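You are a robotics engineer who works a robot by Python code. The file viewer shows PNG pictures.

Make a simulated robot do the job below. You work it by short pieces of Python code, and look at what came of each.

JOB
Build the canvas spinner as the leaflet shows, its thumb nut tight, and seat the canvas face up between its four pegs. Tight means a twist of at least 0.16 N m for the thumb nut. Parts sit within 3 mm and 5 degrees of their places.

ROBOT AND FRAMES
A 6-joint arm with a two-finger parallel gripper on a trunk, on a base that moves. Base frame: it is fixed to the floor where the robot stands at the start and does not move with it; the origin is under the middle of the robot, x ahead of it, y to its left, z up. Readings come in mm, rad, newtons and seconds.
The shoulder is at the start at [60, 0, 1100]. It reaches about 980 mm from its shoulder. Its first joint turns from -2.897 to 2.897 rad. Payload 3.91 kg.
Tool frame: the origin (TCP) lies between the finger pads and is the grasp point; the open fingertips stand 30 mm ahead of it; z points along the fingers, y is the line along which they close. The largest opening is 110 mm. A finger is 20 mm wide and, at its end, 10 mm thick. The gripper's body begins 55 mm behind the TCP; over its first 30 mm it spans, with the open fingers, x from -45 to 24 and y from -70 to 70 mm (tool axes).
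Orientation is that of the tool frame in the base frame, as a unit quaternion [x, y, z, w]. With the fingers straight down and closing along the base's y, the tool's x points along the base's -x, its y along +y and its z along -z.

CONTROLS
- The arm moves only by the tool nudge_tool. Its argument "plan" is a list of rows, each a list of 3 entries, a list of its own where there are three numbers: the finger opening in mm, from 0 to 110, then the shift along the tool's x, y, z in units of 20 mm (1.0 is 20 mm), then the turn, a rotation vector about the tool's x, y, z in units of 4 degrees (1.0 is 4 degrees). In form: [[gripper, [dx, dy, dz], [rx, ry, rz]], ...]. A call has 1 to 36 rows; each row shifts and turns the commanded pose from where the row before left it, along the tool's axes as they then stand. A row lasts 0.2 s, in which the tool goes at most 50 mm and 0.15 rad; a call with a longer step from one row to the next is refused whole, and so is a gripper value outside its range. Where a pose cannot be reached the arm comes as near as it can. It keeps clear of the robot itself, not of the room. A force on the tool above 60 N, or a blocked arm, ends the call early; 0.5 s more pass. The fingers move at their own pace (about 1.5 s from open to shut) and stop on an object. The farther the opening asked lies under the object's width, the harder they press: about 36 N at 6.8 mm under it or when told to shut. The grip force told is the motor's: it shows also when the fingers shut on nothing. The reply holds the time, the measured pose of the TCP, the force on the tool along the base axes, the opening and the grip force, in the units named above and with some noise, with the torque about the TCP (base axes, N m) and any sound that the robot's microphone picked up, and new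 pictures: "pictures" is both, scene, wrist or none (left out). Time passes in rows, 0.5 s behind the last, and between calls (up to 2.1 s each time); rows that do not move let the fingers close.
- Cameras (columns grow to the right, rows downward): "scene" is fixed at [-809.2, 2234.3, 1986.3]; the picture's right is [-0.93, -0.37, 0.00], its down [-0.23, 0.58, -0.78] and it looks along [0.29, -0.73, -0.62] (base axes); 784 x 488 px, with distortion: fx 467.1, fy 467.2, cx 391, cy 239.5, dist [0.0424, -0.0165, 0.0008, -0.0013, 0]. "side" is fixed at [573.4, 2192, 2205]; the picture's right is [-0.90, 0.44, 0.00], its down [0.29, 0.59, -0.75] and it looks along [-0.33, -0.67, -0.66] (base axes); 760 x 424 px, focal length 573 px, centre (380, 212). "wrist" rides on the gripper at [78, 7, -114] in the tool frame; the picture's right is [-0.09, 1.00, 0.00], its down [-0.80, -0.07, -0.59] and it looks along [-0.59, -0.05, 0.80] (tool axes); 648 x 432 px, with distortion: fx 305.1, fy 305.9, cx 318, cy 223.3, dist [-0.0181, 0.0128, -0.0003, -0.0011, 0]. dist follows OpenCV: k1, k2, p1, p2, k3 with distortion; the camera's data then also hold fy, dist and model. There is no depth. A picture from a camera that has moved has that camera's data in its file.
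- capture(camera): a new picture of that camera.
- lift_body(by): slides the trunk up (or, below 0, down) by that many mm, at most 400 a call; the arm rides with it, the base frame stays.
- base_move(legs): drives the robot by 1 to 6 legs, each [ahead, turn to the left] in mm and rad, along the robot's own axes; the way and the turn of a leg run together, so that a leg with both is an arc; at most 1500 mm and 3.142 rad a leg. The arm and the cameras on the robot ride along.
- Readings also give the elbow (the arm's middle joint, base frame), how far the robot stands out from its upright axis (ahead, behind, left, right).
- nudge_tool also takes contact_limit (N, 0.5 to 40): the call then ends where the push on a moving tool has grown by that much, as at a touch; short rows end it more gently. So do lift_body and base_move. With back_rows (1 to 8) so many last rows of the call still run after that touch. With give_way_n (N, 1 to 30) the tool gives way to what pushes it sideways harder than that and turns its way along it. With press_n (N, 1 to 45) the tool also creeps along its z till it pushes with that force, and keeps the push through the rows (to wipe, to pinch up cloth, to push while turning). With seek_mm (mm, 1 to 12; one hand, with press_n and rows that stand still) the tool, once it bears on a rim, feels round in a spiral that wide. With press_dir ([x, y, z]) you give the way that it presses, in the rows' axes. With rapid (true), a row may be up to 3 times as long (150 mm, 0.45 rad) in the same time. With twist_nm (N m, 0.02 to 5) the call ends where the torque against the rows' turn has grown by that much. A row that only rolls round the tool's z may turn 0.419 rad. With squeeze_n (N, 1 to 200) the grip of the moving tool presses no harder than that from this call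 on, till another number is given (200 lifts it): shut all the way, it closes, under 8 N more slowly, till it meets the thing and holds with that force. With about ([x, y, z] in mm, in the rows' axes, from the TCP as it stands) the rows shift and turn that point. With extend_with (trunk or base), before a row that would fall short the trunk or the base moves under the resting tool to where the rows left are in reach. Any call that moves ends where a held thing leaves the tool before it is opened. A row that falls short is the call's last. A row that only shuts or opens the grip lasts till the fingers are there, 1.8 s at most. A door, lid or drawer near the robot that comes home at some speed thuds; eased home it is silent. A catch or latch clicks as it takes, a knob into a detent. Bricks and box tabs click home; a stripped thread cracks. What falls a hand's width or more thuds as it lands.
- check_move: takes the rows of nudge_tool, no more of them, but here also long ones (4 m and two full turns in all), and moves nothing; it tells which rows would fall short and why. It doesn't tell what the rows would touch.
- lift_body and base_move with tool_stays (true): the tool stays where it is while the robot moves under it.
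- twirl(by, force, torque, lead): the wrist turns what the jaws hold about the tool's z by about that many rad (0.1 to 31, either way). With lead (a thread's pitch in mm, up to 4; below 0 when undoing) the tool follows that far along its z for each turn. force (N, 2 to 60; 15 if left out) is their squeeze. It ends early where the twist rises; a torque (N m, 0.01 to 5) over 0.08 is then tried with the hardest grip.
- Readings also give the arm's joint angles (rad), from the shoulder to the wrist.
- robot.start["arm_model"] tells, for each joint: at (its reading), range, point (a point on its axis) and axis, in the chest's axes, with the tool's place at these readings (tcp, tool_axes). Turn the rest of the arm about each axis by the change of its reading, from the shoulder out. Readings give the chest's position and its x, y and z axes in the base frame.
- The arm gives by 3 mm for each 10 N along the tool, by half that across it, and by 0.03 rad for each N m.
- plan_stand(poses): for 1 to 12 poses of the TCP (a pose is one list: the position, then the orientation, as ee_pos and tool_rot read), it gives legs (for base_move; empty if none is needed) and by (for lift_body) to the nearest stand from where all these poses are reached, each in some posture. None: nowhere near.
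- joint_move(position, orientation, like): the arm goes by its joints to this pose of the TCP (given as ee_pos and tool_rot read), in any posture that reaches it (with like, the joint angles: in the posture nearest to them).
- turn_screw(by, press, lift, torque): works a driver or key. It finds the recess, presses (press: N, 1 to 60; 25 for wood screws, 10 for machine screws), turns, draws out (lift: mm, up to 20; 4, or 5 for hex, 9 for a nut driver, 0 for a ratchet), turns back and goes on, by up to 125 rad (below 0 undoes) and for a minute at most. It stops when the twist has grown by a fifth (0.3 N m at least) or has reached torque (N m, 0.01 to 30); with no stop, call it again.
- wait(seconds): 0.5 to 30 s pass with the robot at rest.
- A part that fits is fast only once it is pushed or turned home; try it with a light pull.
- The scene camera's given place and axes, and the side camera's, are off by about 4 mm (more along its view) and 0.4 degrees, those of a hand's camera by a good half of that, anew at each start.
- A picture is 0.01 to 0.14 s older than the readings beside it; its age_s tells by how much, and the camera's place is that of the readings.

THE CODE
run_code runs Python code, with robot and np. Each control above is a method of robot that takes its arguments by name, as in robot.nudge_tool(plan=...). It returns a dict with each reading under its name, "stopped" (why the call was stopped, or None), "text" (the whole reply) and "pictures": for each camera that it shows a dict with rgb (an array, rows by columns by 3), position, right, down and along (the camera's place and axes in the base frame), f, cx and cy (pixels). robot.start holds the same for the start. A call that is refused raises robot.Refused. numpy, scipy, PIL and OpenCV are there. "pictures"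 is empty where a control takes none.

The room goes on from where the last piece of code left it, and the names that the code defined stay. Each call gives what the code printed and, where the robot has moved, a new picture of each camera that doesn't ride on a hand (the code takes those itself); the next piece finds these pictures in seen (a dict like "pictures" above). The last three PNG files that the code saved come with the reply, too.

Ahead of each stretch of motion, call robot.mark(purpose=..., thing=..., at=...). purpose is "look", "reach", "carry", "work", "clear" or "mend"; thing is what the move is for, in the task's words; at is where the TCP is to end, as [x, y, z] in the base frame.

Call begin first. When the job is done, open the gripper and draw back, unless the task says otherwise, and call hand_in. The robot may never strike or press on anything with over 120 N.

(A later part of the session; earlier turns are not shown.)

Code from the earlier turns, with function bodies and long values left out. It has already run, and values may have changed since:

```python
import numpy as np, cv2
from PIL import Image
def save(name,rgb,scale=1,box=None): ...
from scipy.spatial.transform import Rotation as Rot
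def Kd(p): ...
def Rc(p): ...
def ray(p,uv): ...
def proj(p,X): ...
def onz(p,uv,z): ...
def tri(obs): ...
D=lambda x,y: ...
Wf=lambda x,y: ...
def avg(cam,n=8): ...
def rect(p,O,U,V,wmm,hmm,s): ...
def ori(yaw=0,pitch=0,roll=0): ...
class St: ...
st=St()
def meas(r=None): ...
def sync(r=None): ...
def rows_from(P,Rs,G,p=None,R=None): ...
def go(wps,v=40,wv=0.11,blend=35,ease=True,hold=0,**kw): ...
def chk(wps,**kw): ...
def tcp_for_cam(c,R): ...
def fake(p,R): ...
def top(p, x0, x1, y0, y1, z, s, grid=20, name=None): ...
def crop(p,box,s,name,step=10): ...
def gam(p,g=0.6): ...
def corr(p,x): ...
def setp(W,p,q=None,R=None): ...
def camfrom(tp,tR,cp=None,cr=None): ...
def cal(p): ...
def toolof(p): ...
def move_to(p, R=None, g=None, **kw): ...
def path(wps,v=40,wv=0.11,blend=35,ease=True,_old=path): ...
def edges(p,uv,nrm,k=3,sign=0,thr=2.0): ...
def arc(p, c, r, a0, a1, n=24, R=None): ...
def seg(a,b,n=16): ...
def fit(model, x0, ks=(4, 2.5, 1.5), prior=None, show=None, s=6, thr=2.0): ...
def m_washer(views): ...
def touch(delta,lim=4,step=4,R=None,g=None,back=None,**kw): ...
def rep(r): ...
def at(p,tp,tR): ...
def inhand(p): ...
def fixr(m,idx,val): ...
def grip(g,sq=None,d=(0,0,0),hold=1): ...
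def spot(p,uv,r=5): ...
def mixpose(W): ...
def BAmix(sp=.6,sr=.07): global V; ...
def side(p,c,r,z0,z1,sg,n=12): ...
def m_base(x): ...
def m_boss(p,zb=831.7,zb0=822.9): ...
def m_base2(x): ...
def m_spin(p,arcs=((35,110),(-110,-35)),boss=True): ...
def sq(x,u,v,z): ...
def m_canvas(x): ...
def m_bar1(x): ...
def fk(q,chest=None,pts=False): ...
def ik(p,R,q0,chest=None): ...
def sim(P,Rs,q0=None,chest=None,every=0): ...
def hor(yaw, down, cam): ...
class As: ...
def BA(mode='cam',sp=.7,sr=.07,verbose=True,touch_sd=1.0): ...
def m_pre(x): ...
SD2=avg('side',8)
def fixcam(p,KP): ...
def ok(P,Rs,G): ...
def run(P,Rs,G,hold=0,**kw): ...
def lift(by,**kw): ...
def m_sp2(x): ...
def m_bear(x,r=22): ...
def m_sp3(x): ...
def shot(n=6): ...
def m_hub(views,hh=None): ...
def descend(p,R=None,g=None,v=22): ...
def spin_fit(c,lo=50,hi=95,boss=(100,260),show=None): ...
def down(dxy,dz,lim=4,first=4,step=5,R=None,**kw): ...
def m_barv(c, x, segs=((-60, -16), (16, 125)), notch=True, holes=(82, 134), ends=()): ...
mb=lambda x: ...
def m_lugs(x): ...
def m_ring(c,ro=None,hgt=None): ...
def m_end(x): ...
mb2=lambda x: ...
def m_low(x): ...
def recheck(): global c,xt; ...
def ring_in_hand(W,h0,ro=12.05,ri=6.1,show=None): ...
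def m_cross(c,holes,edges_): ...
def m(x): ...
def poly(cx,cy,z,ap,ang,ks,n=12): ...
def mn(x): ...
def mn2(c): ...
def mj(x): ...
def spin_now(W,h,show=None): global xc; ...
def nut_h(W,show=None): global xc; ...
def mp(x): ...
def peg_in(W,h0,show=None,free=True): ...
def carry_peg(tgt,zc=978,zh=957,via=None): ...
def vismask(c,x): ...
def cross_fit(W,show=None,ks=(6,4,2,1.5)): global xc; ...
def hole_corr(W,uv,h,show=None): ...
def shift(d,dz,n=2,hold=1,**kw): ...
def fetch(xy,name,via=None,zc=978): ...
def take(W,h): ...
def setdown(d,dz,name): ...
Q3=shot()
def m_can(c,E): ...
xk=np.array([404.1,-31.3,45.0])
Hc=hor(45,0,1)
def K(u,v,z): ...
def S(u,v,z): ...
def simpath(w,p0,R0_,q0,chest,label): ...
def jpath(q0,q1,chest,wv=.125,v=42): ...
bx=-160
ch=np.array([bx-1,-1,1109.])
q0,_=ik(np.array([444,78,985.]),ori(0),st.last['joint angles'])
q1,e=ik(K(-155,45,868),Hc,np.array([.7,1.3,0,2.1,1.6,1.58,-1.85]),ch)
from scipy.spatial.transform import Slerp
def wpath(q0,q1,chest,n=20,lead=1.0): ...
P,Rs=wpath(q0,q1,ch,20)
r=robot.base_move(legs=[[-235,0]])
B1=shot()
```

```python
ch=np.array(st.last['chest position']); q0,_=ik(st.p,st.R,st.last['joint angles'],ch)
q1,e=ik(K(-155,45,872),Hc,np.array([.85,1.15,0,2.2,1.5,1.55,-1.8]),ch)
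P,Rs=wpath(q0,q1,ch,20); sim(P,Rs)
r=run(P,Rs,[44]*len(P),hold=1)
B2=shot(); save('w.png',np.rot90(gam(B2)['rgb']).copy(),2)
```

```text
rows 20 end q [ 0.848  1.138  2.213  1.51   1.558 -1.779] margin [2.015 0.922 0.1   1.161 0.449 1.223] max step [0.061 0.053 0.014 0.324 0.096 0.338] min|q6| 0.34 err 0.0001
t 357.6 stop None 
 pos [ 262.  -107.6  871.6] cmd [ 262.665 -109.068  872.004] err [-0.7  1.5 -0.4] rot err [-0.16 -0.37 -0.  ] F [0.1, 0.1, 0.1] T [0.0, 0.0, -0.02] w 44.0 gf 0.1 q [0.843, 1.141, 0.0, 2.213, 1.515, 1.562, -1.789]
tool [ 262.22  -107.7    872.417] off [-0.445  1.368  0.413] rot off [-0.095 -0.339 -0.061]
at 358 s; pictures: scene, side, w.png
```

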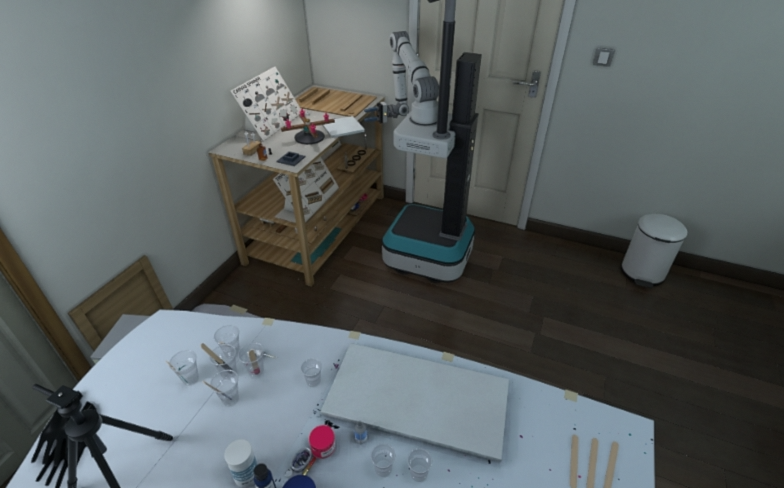

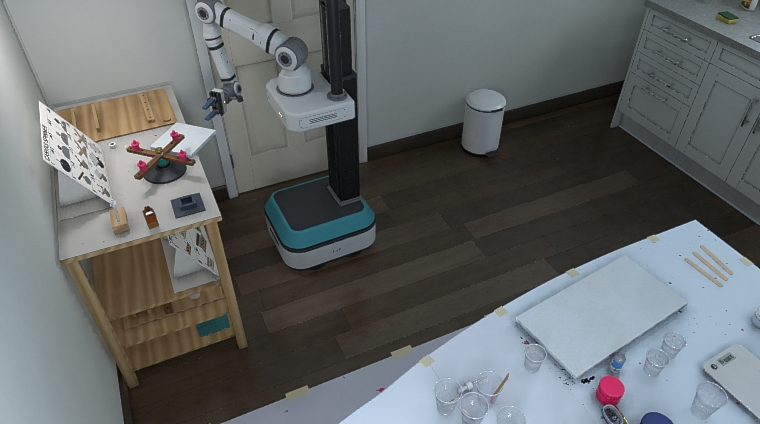

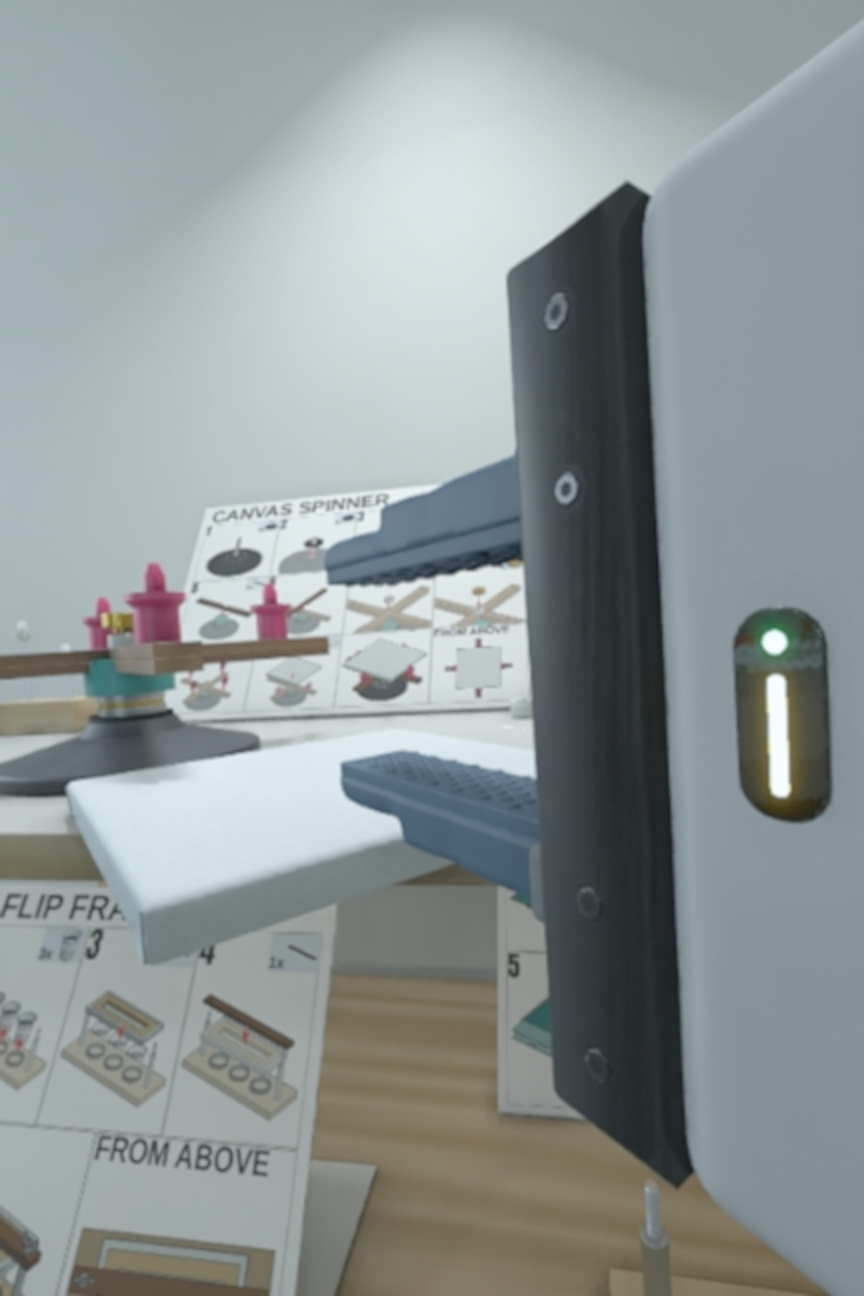

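```python
c=B2['c']
save('g.png',np.rot90(gam(B2)['rgb'])[270:410,0:180].copy(),7)
def m_can2(c):
    def m(x):
        zt=x[3]+7; zb=x[3]-7; s=lambda u0,v0,z0,u1,v1,z1,n=14:(c,seg(sq(x,u0,v0,z0),sq(x,u1,v1,z1),n))
        return [s(100,90,zt,100,-10,zt),s(100,-40,zt,100,-90,zt,8),s(90,-100,zt,20,-100,zt),s(-95,100,zb,-10,100,zb,20),s(-100,95,zb,-100,10,zb,24),s(-100,92,zt,-100,20,zt),s(100,100,zt-2,100,100,zb+3,5)]
    return m
xk2=fit(m_can2(c),[*xk,806.3],ks=(6,4,2,1.5),thr=1.0,show='f.png')
```

```text
fit [403.947 -32.073  45.146 809.321] sd [0.299 0.246 0.071 0.152] med px 0.36 n 91
at 358 s; pictures: g.png, f.png
```

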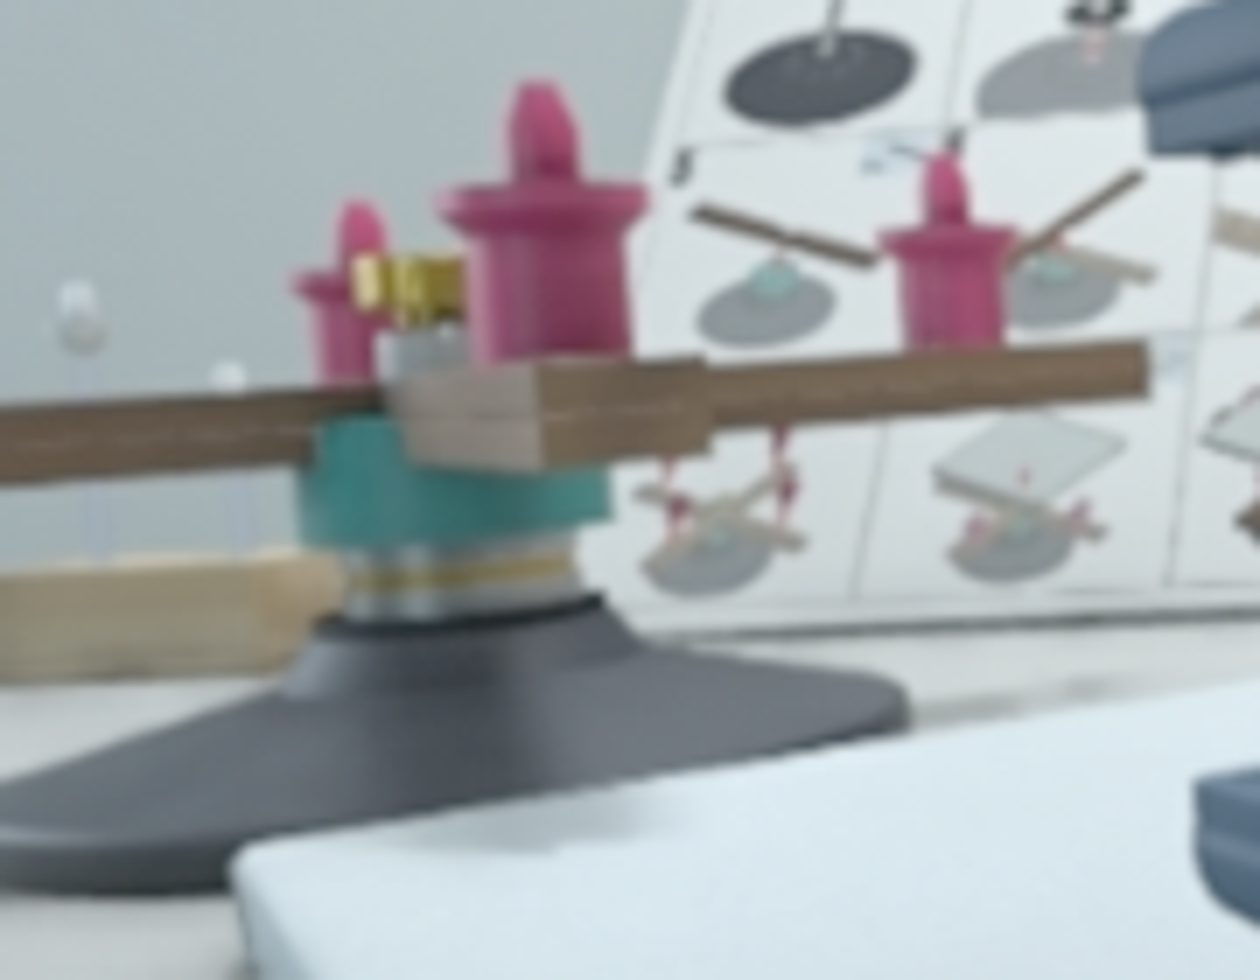

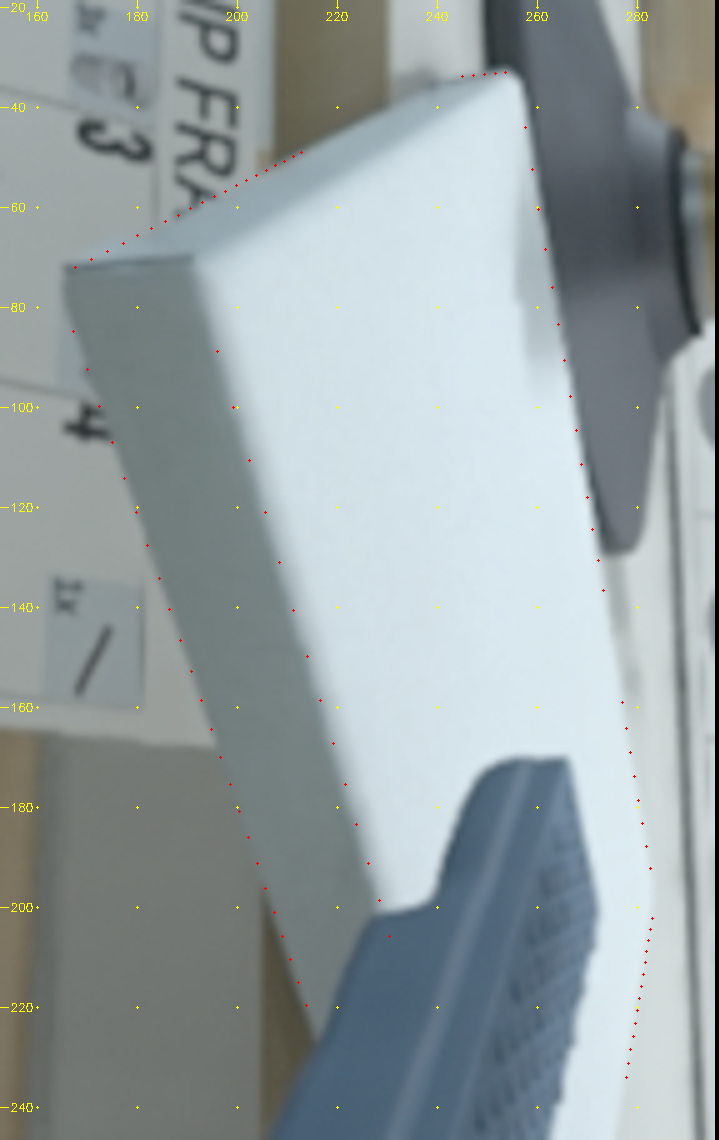

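```python
xk=np.array([404.0,-31.8,45.1]); Hc=hor(45.1,0,1)
r=go([(K(-152,45,808),Hc,44),(K(-107,45,807.5),Hc,44)],v=22,blend=18,hold=1)
B3=shot(); save('w.png',np.rot90(gam(B3)['rgb'])[220:440,0:300].copy(),4)
c=B3['c']
def m_can3(c):
    def m(x):
        zt=x[3]+7; zb=x[3]-7; s=lambda u0,v0,z0,u1,v1,z1,n=14:(c,seg(sq(x,u0,v0,z0),sq(x,u1,v1,z1),n))
        return [s(-100,95,zb,-100,58,zb,16),s(-100,95,zt,-100,58,zt,16)]
    return m
im=crop(gam(B3),(270,0,350,260),5,None,step=20)
for u,v in ((-100,100),(100,100),(-100,55),(-100,35)):
    for z in (799.3,813.3): cv2.circle(im,tuple(((proj(c,K(u,v,z)[None])[0]-[270,0]+.5)*5).astype(int).tolist()),2,(255,0,0),-1)
save('f.png',np.rot90(im).copy())
```

```text
t 359.5 stop None 
 pos [296.6 -76.1 806.7] cmd [296.596 -75.828 807.5  ] err [ 0.  -0.3 -0.8] rot err [ 0.24  0.16 -0.1 ] F [0.4, 0.5, -0.1] T [0.0, -0.03, -0.01] w 44.0 gf 0.0 q [0.707, 1.311, 0.0, 2.082, 1.646, 1.59, -1.815]
tool [296.358 -76.905 806.732] off [-0.239 -1.077 -0.768] rot off [ 0.256  0.183 -0.062]
at 360 s; pictures: scene, side, w.png, f.png
```

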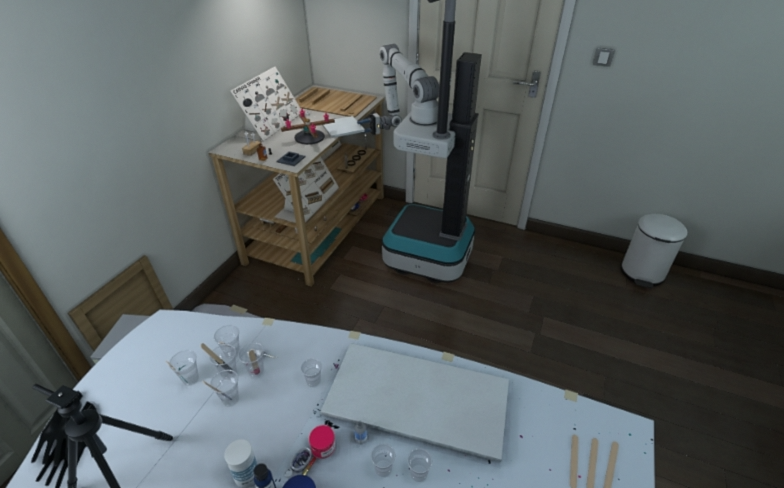

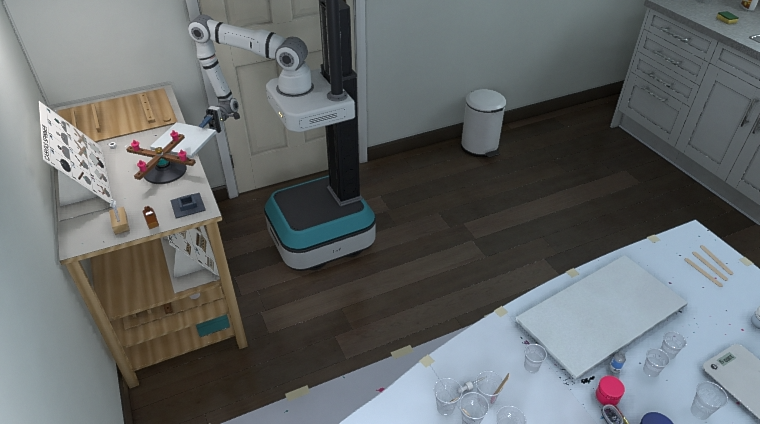

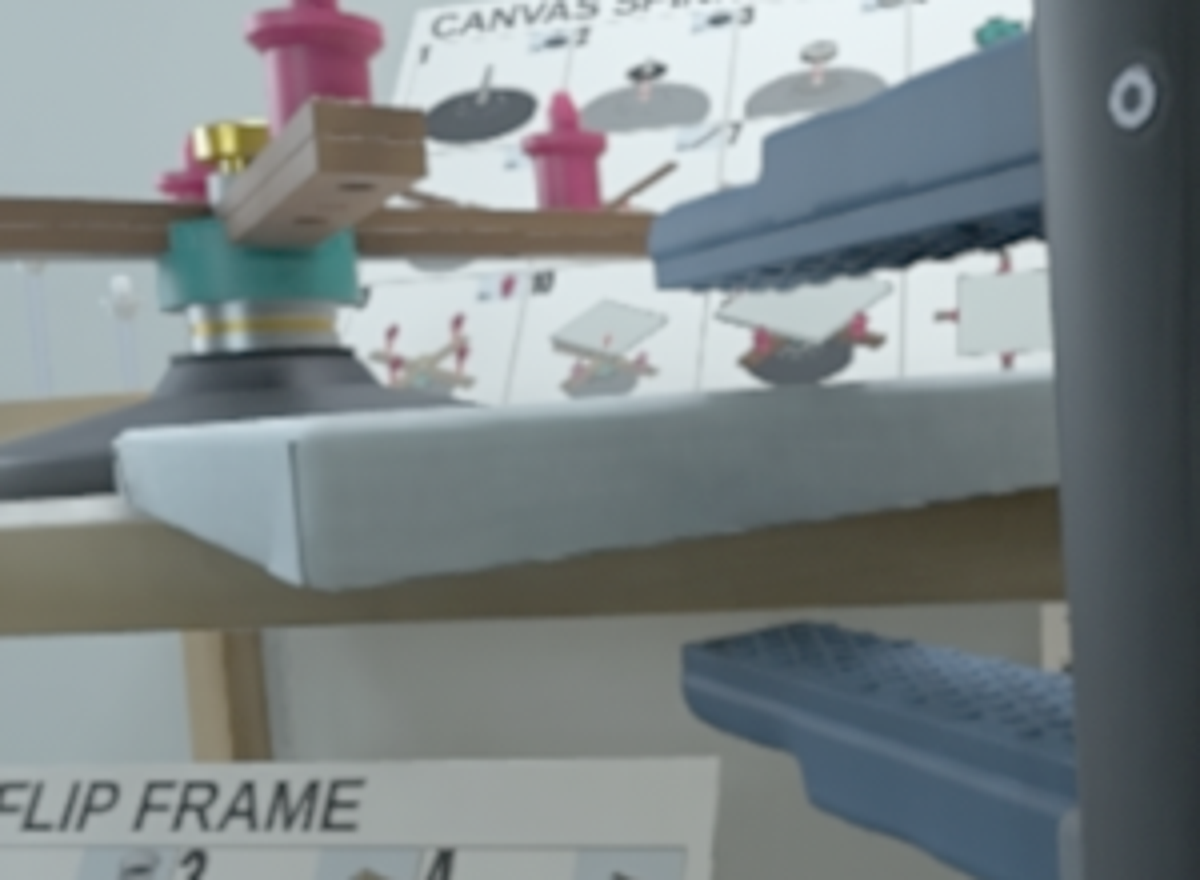

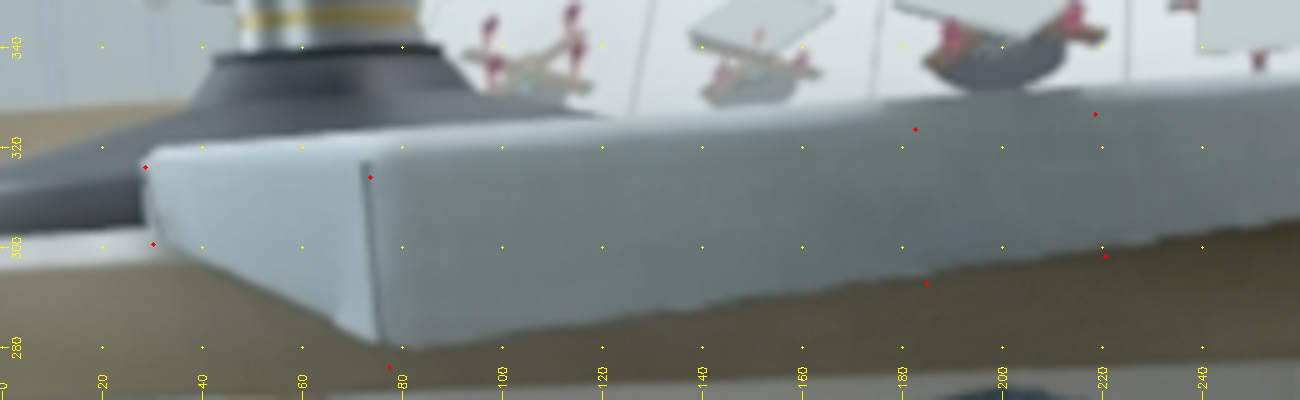

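```python
r=grip(0,sq=36,d=(0,0,2.2),hold=4)
B4=shot(); save('w.png',np.rot90(gam(B4)['rgb'])[220:440,0:300].copy(),4)
```

```text
t 360.6 stop None 
 pos [297.  -77.2 809.8] cmd [296.358 -76.905 808.932] err [ 0.6 -0.3  0.9] rot err [-0.07  0.27 -0.11] F [-0.4, 0.2, 0.0] T [-0.08, 0.12, 0.02] w 13.2 gf 36.1 q [0.707, 1.302, 0.0, 2.089, 1.648, 1.587, -1.812]
   {'mean force': [-0.1, -0.15, 0.2]}
tool [297.255 -77.176 810.376] off [ 0.897 -0.271  1.444] rot off [-0.148  0.243 -0.058]
at 361 s; pictures: scene, side, w.png
```

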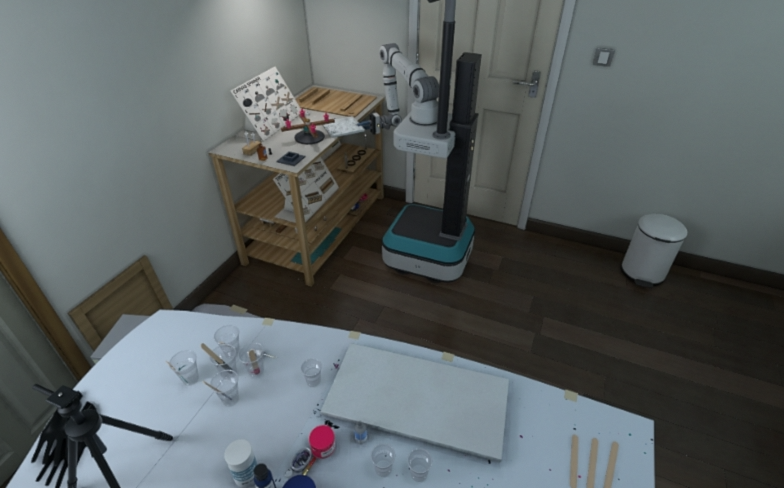

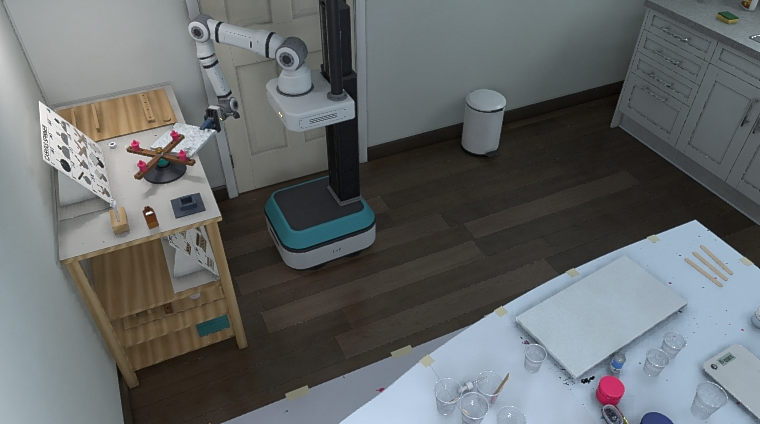

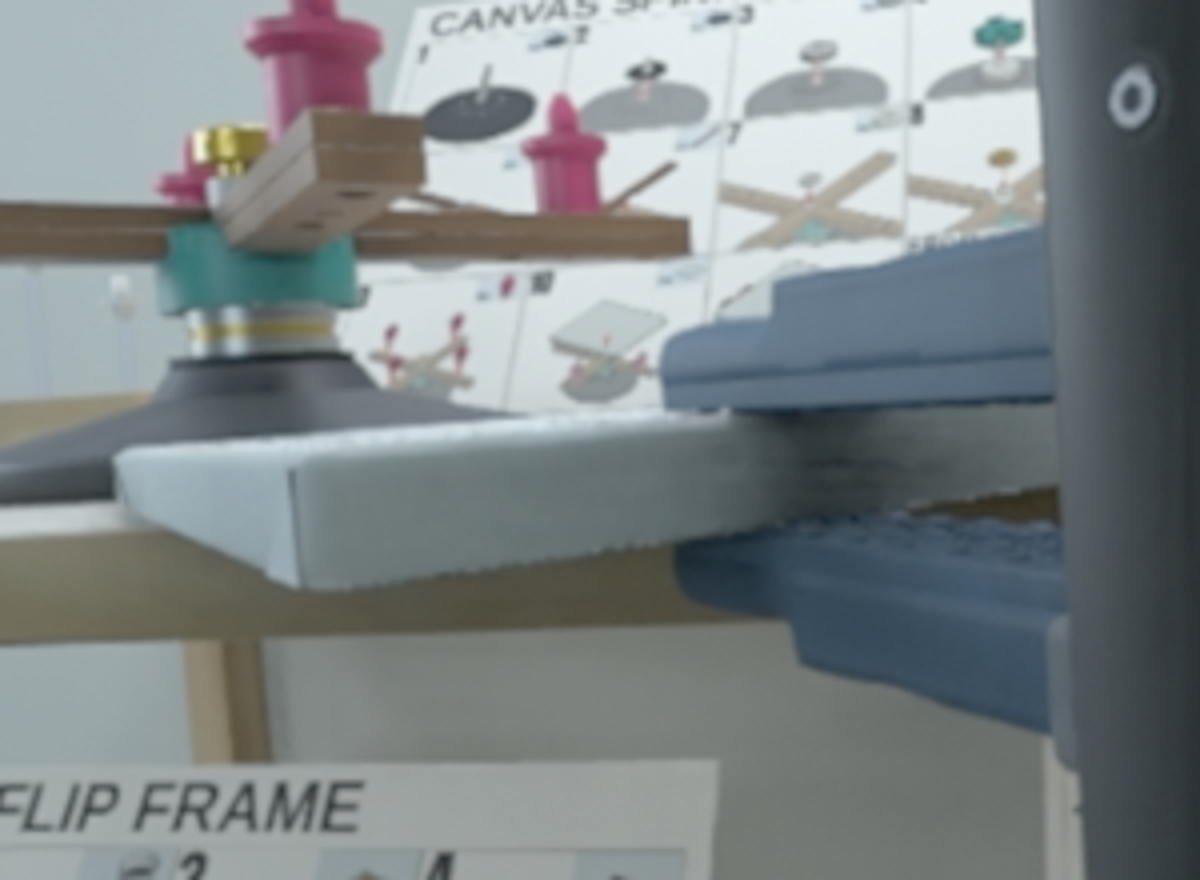

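```python
print(r['text'])
robot.mark(purpose="carry",thing="canvas",at=S(-107,45,920).round(1).tolist())
p0=st.p.copy(); U=np.array([np.cos(np.radians(45.1)),np.sin(np.radians(45.1)),0]); V=np.array([-U[1],U[0],0]); Z=np.array([0,0,1.])
P=[p0+Z*3,p0+Z*9,p0+Z*16-U*3,p0+Z*22-U*12,p0+Z*26-U*25,p0+Z*29-U*38,p0+Z*32-U*49,p0+Z*35-U*56,p0+Z*37-U*59]
r=run(P,[Hc]*len(P),[0]*len(P),hold=1)
B5=shot(); save('w.png',np.rot90(gam(B5)['rgb'])[220:440,0:300].copy(),4)
```

```text
t: 360.6
ee_pos: [297.0, -77.2, 809.8]
tool_rot: [0.274, 0.653, 0.653, 0.268]
contact_force: [-0.4, 0.2, 0.0]
mean force: [-0.1, -0.15, 0.2]
wrist_torque: [-0.08, 0.12, 0.02]
width: 13.2
grasp_force: 36.1
joint angles: [0.707, 1.302, 0.0, 2.089, 1.648, 1.587, -1.812]
elbow: [193.1, -260.5, 1180.1]
joints allow a turn about the tool's z of: [4.712, -1.047]
trunk travel left (down, up): [-533.0, 77.0]
robot x, y, heading: [-168.2, -2.6, 0.004]
stands out: [493.0, 260.0, 263.0, 333.0]
chest position: [-167.6, -0.3, 1108.8]
chest axes: [[1.0, 0.0007, -0.0002], [-0.0007, 1.0, 0.0], [0.0002, 0.0, 1.0]]
t 362.8 stop None 
 pos [ 254.  -116.4  844.3] cmd [ 255.609 -118.968  847.376] err [-1.6  2.6 -3.1] rot err [-0.15 -0.37  0.26] F [-0.4, -0.3, -1.3] T [-0.06, 0.15, -0.02] w 13.2 gf 36.1 q [0.88, 1.21, 0.0, 2.157, 1.473, 1.55, -1.799]
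tool [ 254.668 -118.218  845.334] off [-0.941  0.75  -2.042] rot off [-0.171 -0.365  0.262]
at 363 s; pictures: scene, side, w.png
```

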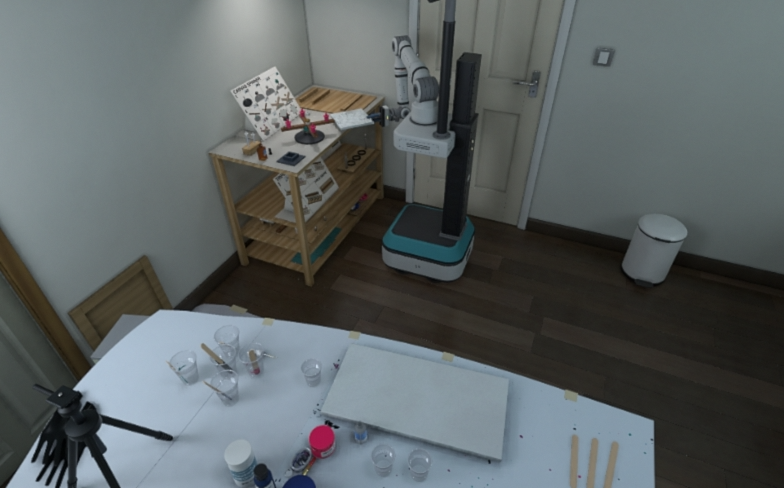

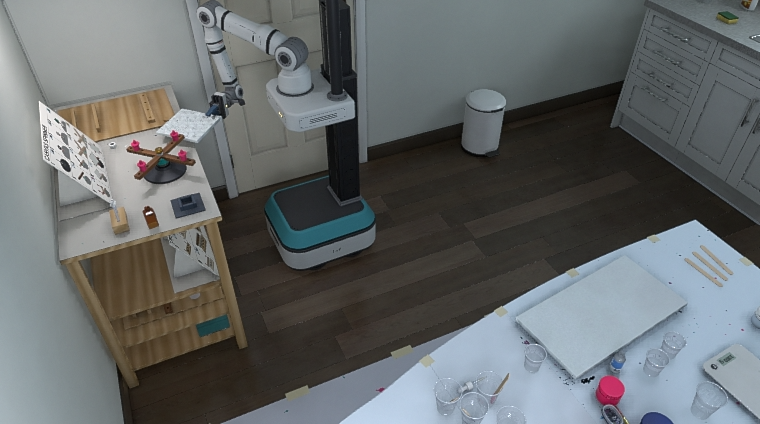

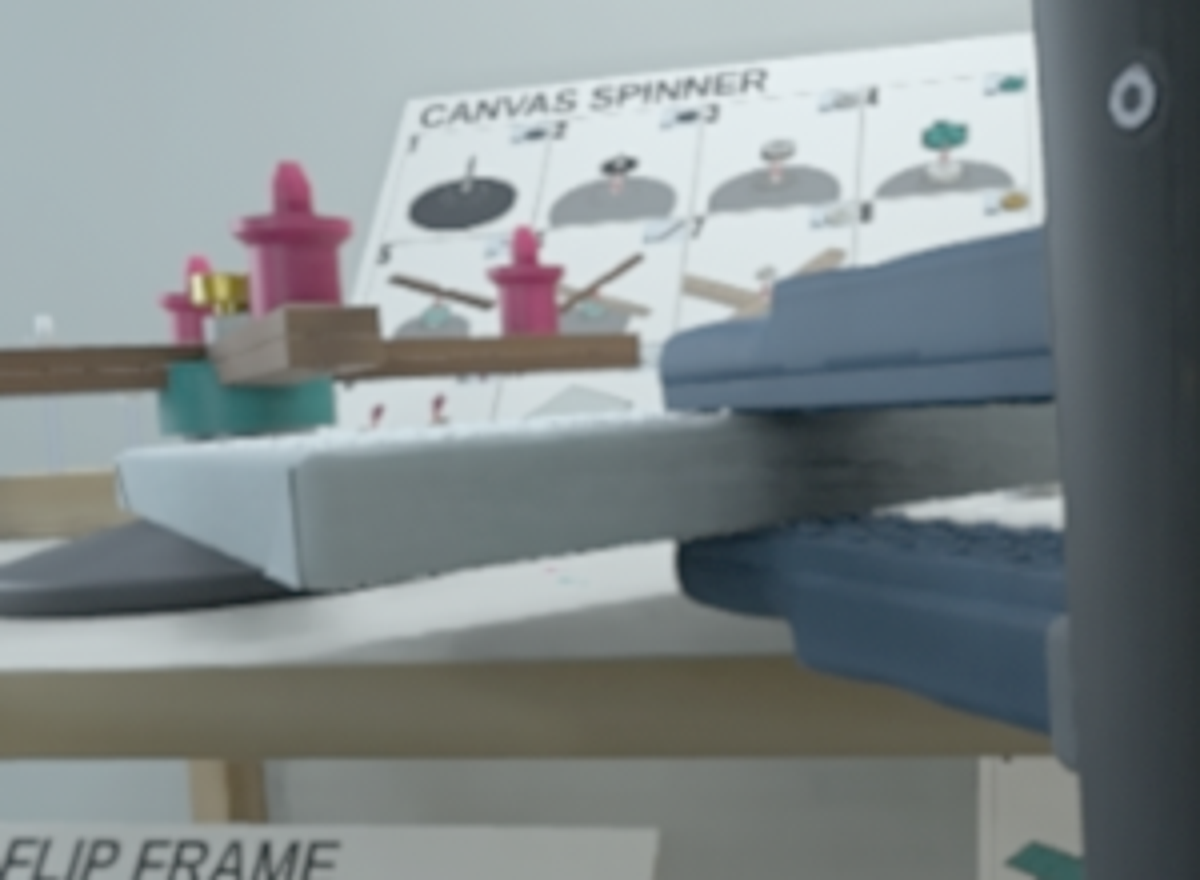

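```python
for n in ['W11','W12','W13','W14','W15','W16','W17','W18','W19','W20']:
    W=globals()[n]; print(n,np.round(W.get('T',[0])),np.round(W['TR'][:,2],2) if 'TR' in W else None)
ims=[np.array(Image.fromarray(p['rgb'][85:190,130:250]).resize((600,525),Image.BICUBIC)) for p in (SD2,avg('side',4))]
save('f.png',np.hstack(ims))
hs_=[n for n in ['W11','W12','W13','W14','W15','W16','W17','W18','W19','W20'] if 'TR' in globals()[n] and abs(globals()[n]['TR'][2,2])<.3]
ims=[np.rot90(gam(globals()[n])['rgb'])[270:400,0:300] for n in hs_[:6]]
save('g.png',np.vstack(ims).copy(),2); print(hs_)
```

```text
W11 [520. 152. 954.] [ 0.  0. -1.]
W12 [ 636. -371.  898.] [ 0.91  0.   -0.42]
W13 [ 675. -368.  867.] [ 0.91  0.   -0.42]
W14 [ 670. -367.  891.] [ 0.95  0.   -0.32]
W15 [ 592. -340.  977.] [ 1.    0.07 -0.01]
W16 [ 337. -114.  882.] [ 0.71  0.71 -0.  ]
W17 [ 337. -113.  807.] [0.71 0.71 0.  ]
W18 [ 337. -113.  807.] [0.71 0.71 0.  ]
W19 [ 337. -114.  889.] [ 0.71  0.71 -0.  ]
W20 [ 337. -113.  807.] [0.71 0.71 0.  ]
['W15', 'W16', 'W17', 'W18', 'W19', 'W20']
at 363 s; pictures: f.png, g.png
```

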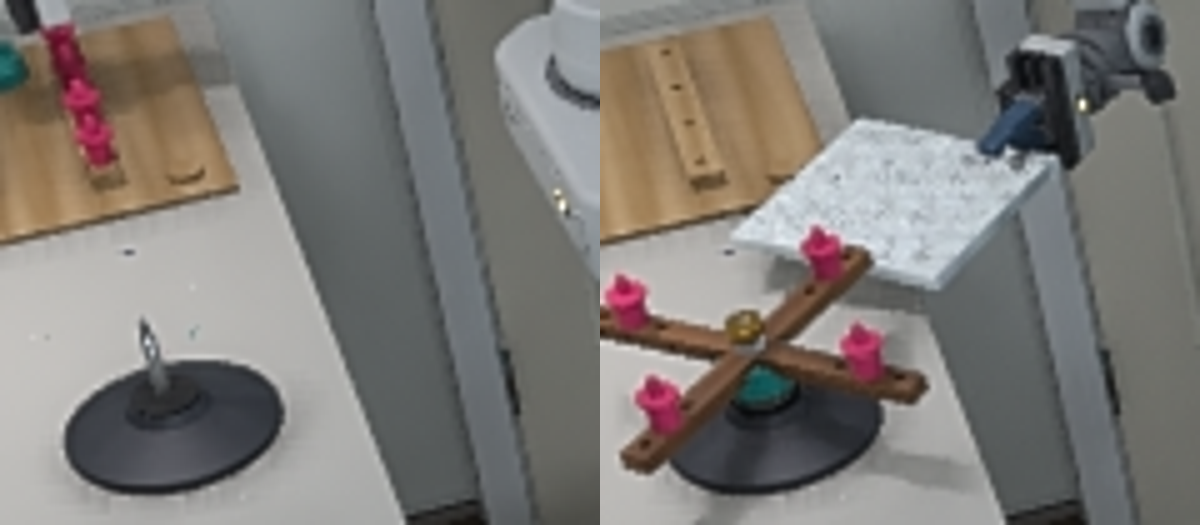

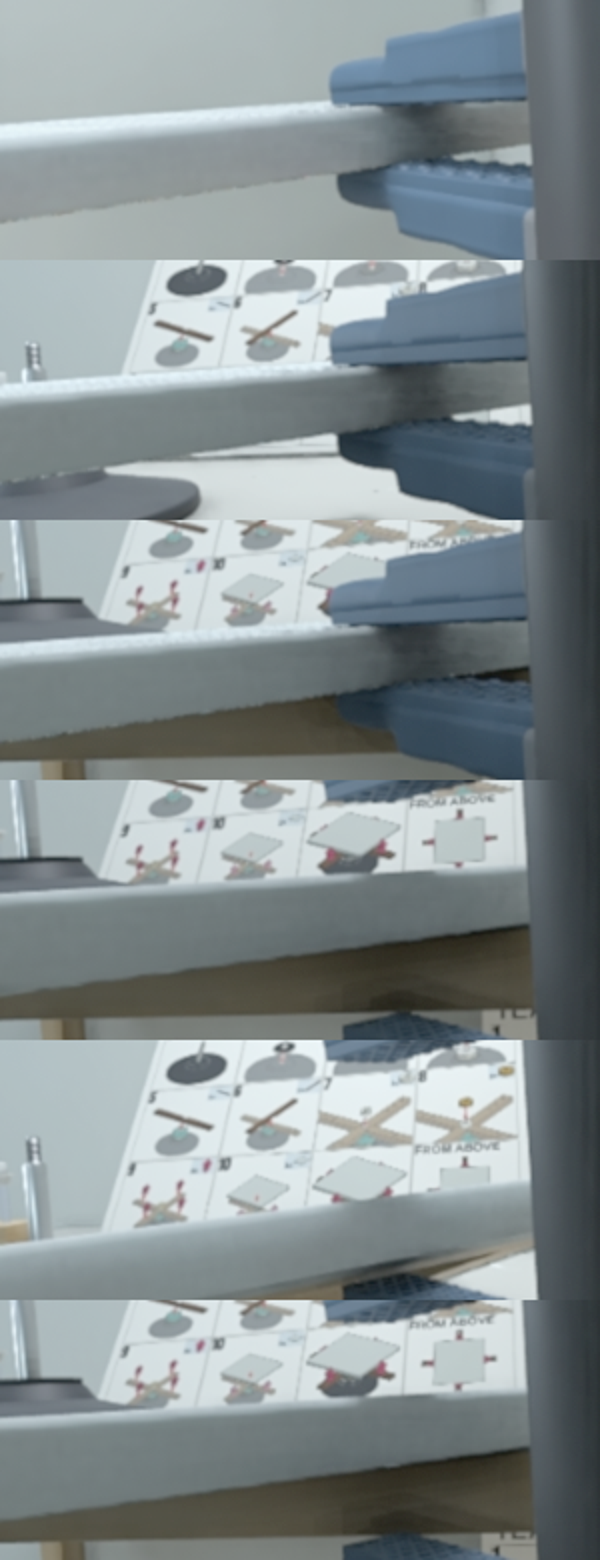

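```python
c=Q3['c']
def m_top(c,zt):
    return lambda x:[(c,seg(sq(x,u0,v0,zt),sq(x,u1,v1,zt),n)) for u0,v0,u1,v1,n in [(100,-92,100,-5,24),(100,76,100,95,10),(10,-100,92,-100,24),(50,100,92,100,16)]]
for zt in (813.3,814.8):
    xq=fit(m_top(c,zt),[404,-31.5,45],ks=(4,2,1.5),thr=1.0,show='f.png'); print(zt,'shift',np.array([518.72,153.49])-xq[:2])
# side view B2: canvas (16 thick) and spinner in one picture
c=B2['c']
def m_c(x):
    zt=x[3]+7.7; zb=x[3]-7.7; h=99.6; s=lambda u0,v0,z0,u1,v1,z1,n=14:(c,seg(sq(x,u0,v0,z0),sq(x,u1,v1,z1),n))
    return [s(98.5,90,zt+.2,98.5,-10,zt+.2),s(98.5,-40,zt+.2,98.5,-90,zt+.2,8),s(90,-98.5,zt+.2,20,-98.5,zt+.2),s(-95,h,zb,-10,h,zb,20),s(-h,95,zb,-h,10,zb,24),s(99,100,zt-2,99,100,zb+4,5)]
xk3=fit(m_c,[*xk,808.5],ks=(4,2,1.5),thr=1.0)
def m_sp(c,pegs,ends=(),hub=True):
    def m(x):
        o=[]
        for u,v,sides in pegs:
            for sg in sides: o.append((c,side(c,sq(x,u,v,0),11.9,x[3]+5,x[3]+20,sg,10)))
        for u,v in ends: o.append((c,seg(sq(x,u,v,x[3]-2),sq(x,u,v,x[3]-14),8)))
        o+=[(c,seg(sq(x,-12,a,x[3]-16),sq(x,-12,b,x[3]-16),14)) for a,b in hub]
        return o
    return m
xs2=fit(m_sp(c,[(-107,0,(1,-1)),(0,-107,(1,-1)),(107,0,(1,))],[(-150,-12),(-12,-150)],[(-75,-140),(35,60)]),[519.3,153.6,45.1,885],ks=(4,2,1.5),thr=1.0,prior=[5,5,.2,5],show='g.png')
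print('shift by side view',xs2[:2]-xk3[:2],'dz',xs2[3]-xk3[3])
```

```text
fit [404.172 -31.342  45.032] sd [0.079 0.074 0.039] med px 0.28 n 73
813.3 shift [114.548 184.832]
fit [403.768 -31.335  45.002] sd [0.059 0.054 0.037] med px 0.07 n 72
814.8 shift [114.952 184.825]
fit [406.116 -30.082  45.076 808.412] sd [0.208 0.172 0.066 0.104] med px 0.16 n 79
fit [526.187 157.324  44.555 885.374] sd [0.665 0.373 0.051 0.091] med px 0.17 n 95
shift by side view [120.071 187.406] dz 76.9619886446967
at 363 s; pictures: f.png, g.png
```

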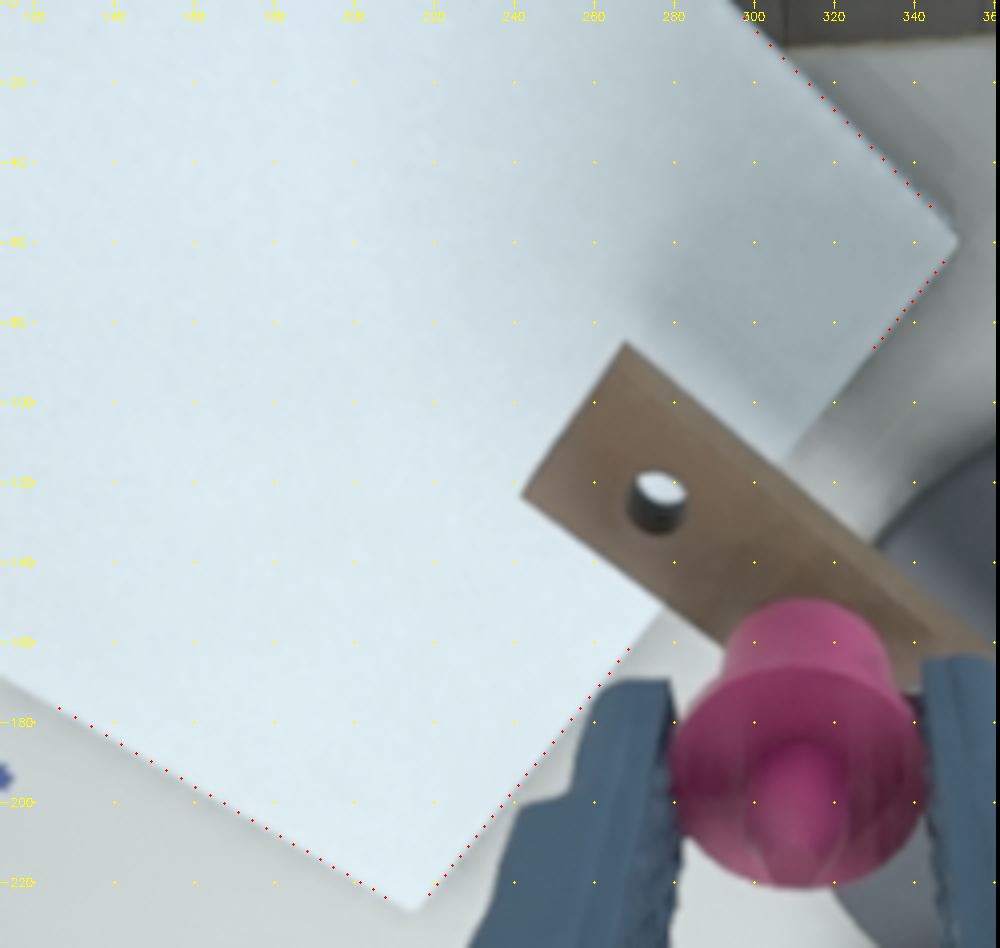

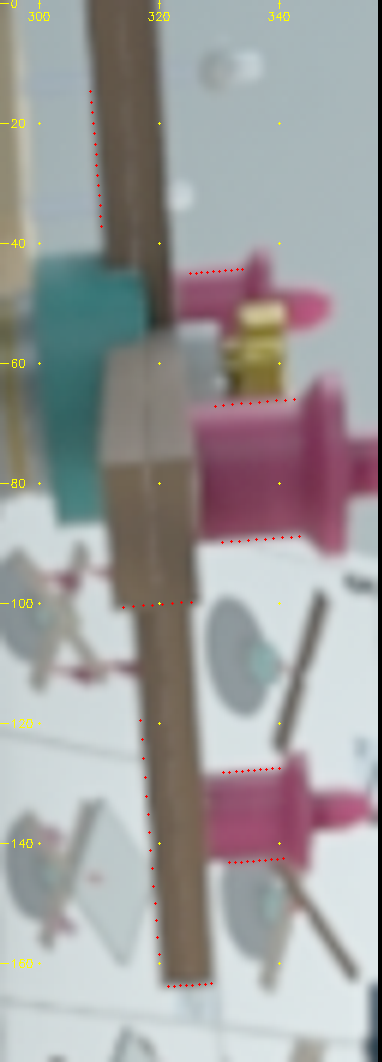

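```python
Tg=B4['T']+[115.0,184.8,0]; Rg=hor(45.1,0,1); print(Tg, Rot.from_matrix(B4['TR']@Rg.T).as_rotvec()*57.3)
w=[([st.p[0],st.p[1],966],Rg,0),([Tg[0],Tg[1],966],Rg,0),([Tg[0],Tg[1],956],Rg,0)]
P,Rs,G=path(w,26,.1,30,True); print(np.round([[ (p-st.p)@U,p[2]] for p in P]).T); sim(P,Rs)
r=run(P,Rs,G,hold=1)
B6=shot(); save('w.png',np.rot90(gam(B6)['rgb'])[270:490,0:300].copy(),4)
```

```text
[412.255 107.624 810.376] [ 0.107  0.425 -0.121]
[[  0.   0.   0.   0.   1.  11.  32.  56.  81. 106. 130. 155. 180. 205. 229. 254. 271. 271.]
 [854. 873. 898. 923. 947. 962. 966. 966. 966. 966. 966. 966. 966. 966. 966. 966. 964. 956.]]
rows 18 end q [ 0.099  0.906  2.232  2.256  1.569 -1.568] margin [1.982 0.849 0.19  0.607 0.405 1.203] max step [0.076 0.071 0.043 0.076 0.015 0.037] min|q6| 1.55 err 0.0
t 367.1 stop None 
 pos [413.7 108.5 956.2] cmd [412.255 107.624 956.   ] err [1.4 0.9 0.2] rot err [ 0.27 -0.2   0.11] F [0.6, 0.1, -1.6] T [-0.07, 0.18, -0.02] w 13.2 gf 36.0 q [0.099, 0.904, 0.0, 2.225, 2.251, 1.569, -1.562]
tool [414.772 107.92  957.549] off [2.517 0.296 1.549] rot off [ 0.207 -0.155  0.167]
at 367 s; pictures: scene, side, w.png
```

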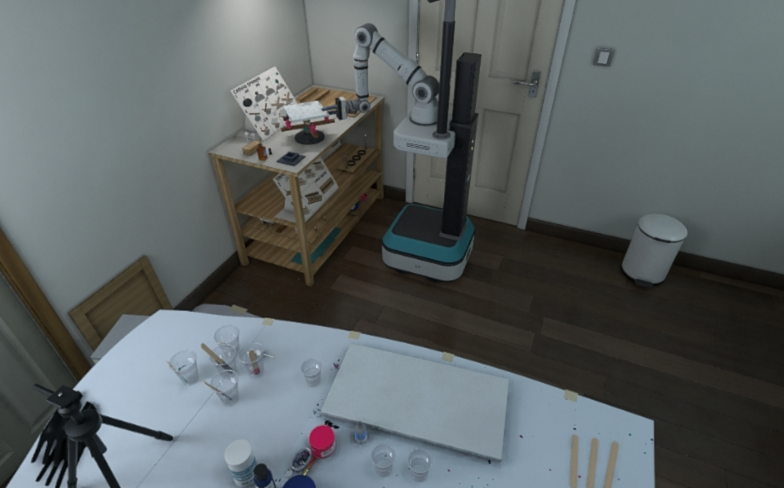

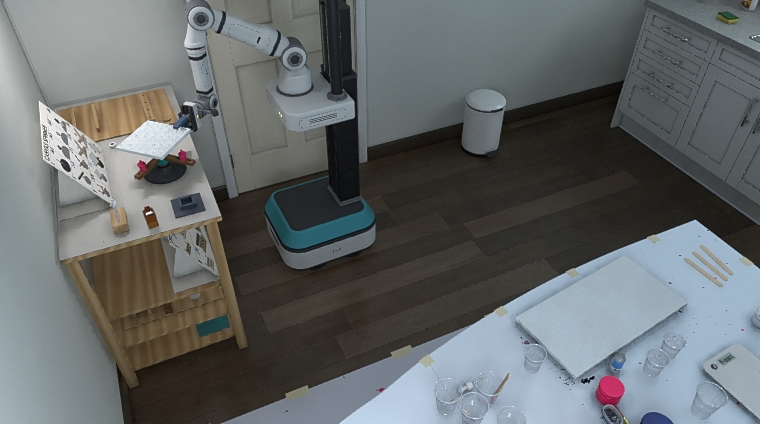

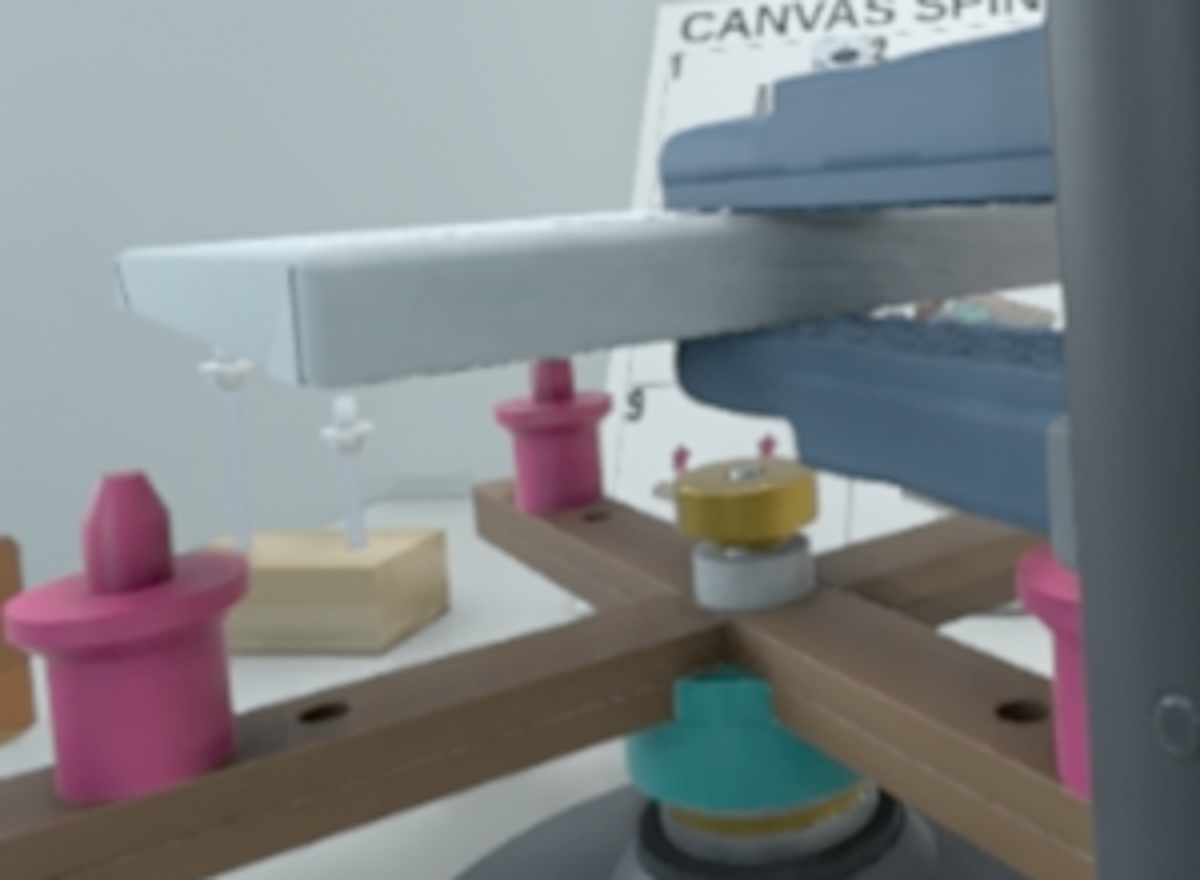

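```python
def spin_side(W,x0,show=None,far=True,holes=True):
    c=W['c']
    def m(x):
        o=[]
        for u,v,sides,z0,z1 in [(0,107,(1,-1),4,18),(-107,0,(1,),4,17)]+([(107,0,(1,-1),4,18)] if far else []):
            for sg in sides: o.append((c,side(c,sq(x,u,v,0),x[4],x[3]+z0,x[3]+z1,sg,12)))
        for sg in (1,-1): o.append((c,side(c,sq(x,0,0,0),x[4]+.05,x[3]+1.5,x[3]+7.5,sg,6)))
        if holes: o+=[(c,arc(c,sq(x,u,v,x[3]),4.3,-180,180,14)) for u,v in ((0,82),(-82,0))]
        o+=[(c,seg(sq(x,-12,a,x[3]-16),sq(x,-12,b,x[3]-16),14)) for a,b in ((45,110),)]+[(c,seg(sq(x,12,35,x[3]),sq(x,12,80,x[3]),12)),(c,seg(sq(x,-45,12,x[3]-16),sq(x,-90,12,x[3]-16),12))]
        return o
    return fit(m,x0,ks=(6,4,2,1.5),thr=1.0,prior=[9,9,2,9,.3],show=show)
xs3=spin_side(B6,[519.8,153.6,45.1,884.5,12],'f.png')
# canvas centre in the tool frame: from the grasp
for nm,k in (('top view',np.array([403.8,-31.3])+[.6,.1]),('side view',xk3[:2])):
    hc=B4['TR'].T@(np.array([*k,B4['T'][2]])-B4['T']); b=B6['T']+B6['TR']@hc; dd=np.r_[xs3[:2]-b[:2],0]; print(nm,hc,'corr u,v',dd@U,dd@V)
dd=Tg-B6['T']; print('dead reckoning',dd@U,dd@V)
# directions of the canvas's left corners in this picture
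c=B6['c']
def m_h(x):
    P=lambda u,v,z: B6['T']+B6['TR']@np.array([x[0]+v+u*x[2],z,x[1]+u-v*x[2]])
    return [(c,seg(P(99,100,-4),P(99,100,3),6)),(c,seg(P(-98.5,100,-5),P(-98.5,100,3),8))]
hc=B4['TR'].T@(np.array([404.4,-31.2,B4['T'][2]])-B4['T'])
im=crop(gam(B6),(270,10,335,100),12,None,step=10)
for u in (100,-100):
    for z in (-7,6): cv2.circle(im,tuple(((proj(c,(B6['T']+B6['TR']@(hc+B4['TR'].T@(U*u+V*100+Z*z)))[None])[0]-[270,10]+.5)*12).astype(int).tolist()),2,(255,0,0),-1)
save('g.png',im)
```

```text
fit [519.243 153.596  44.881 885.328  11.739] sd [0.096 0.067 0.037 0.065 0.031] med px 0.24 n 139
top view [-43.211   0.708 108.287] corr u,v -2.311116397749647 1.1362108099504402
side view [-43.633   0.719 110.291] corr u,v -4.316173056625805 1.5524155198652487
dead reckoning -1.9864762835009746 1.573382435692648
at 367 s; pictures: f.png, g.png
```

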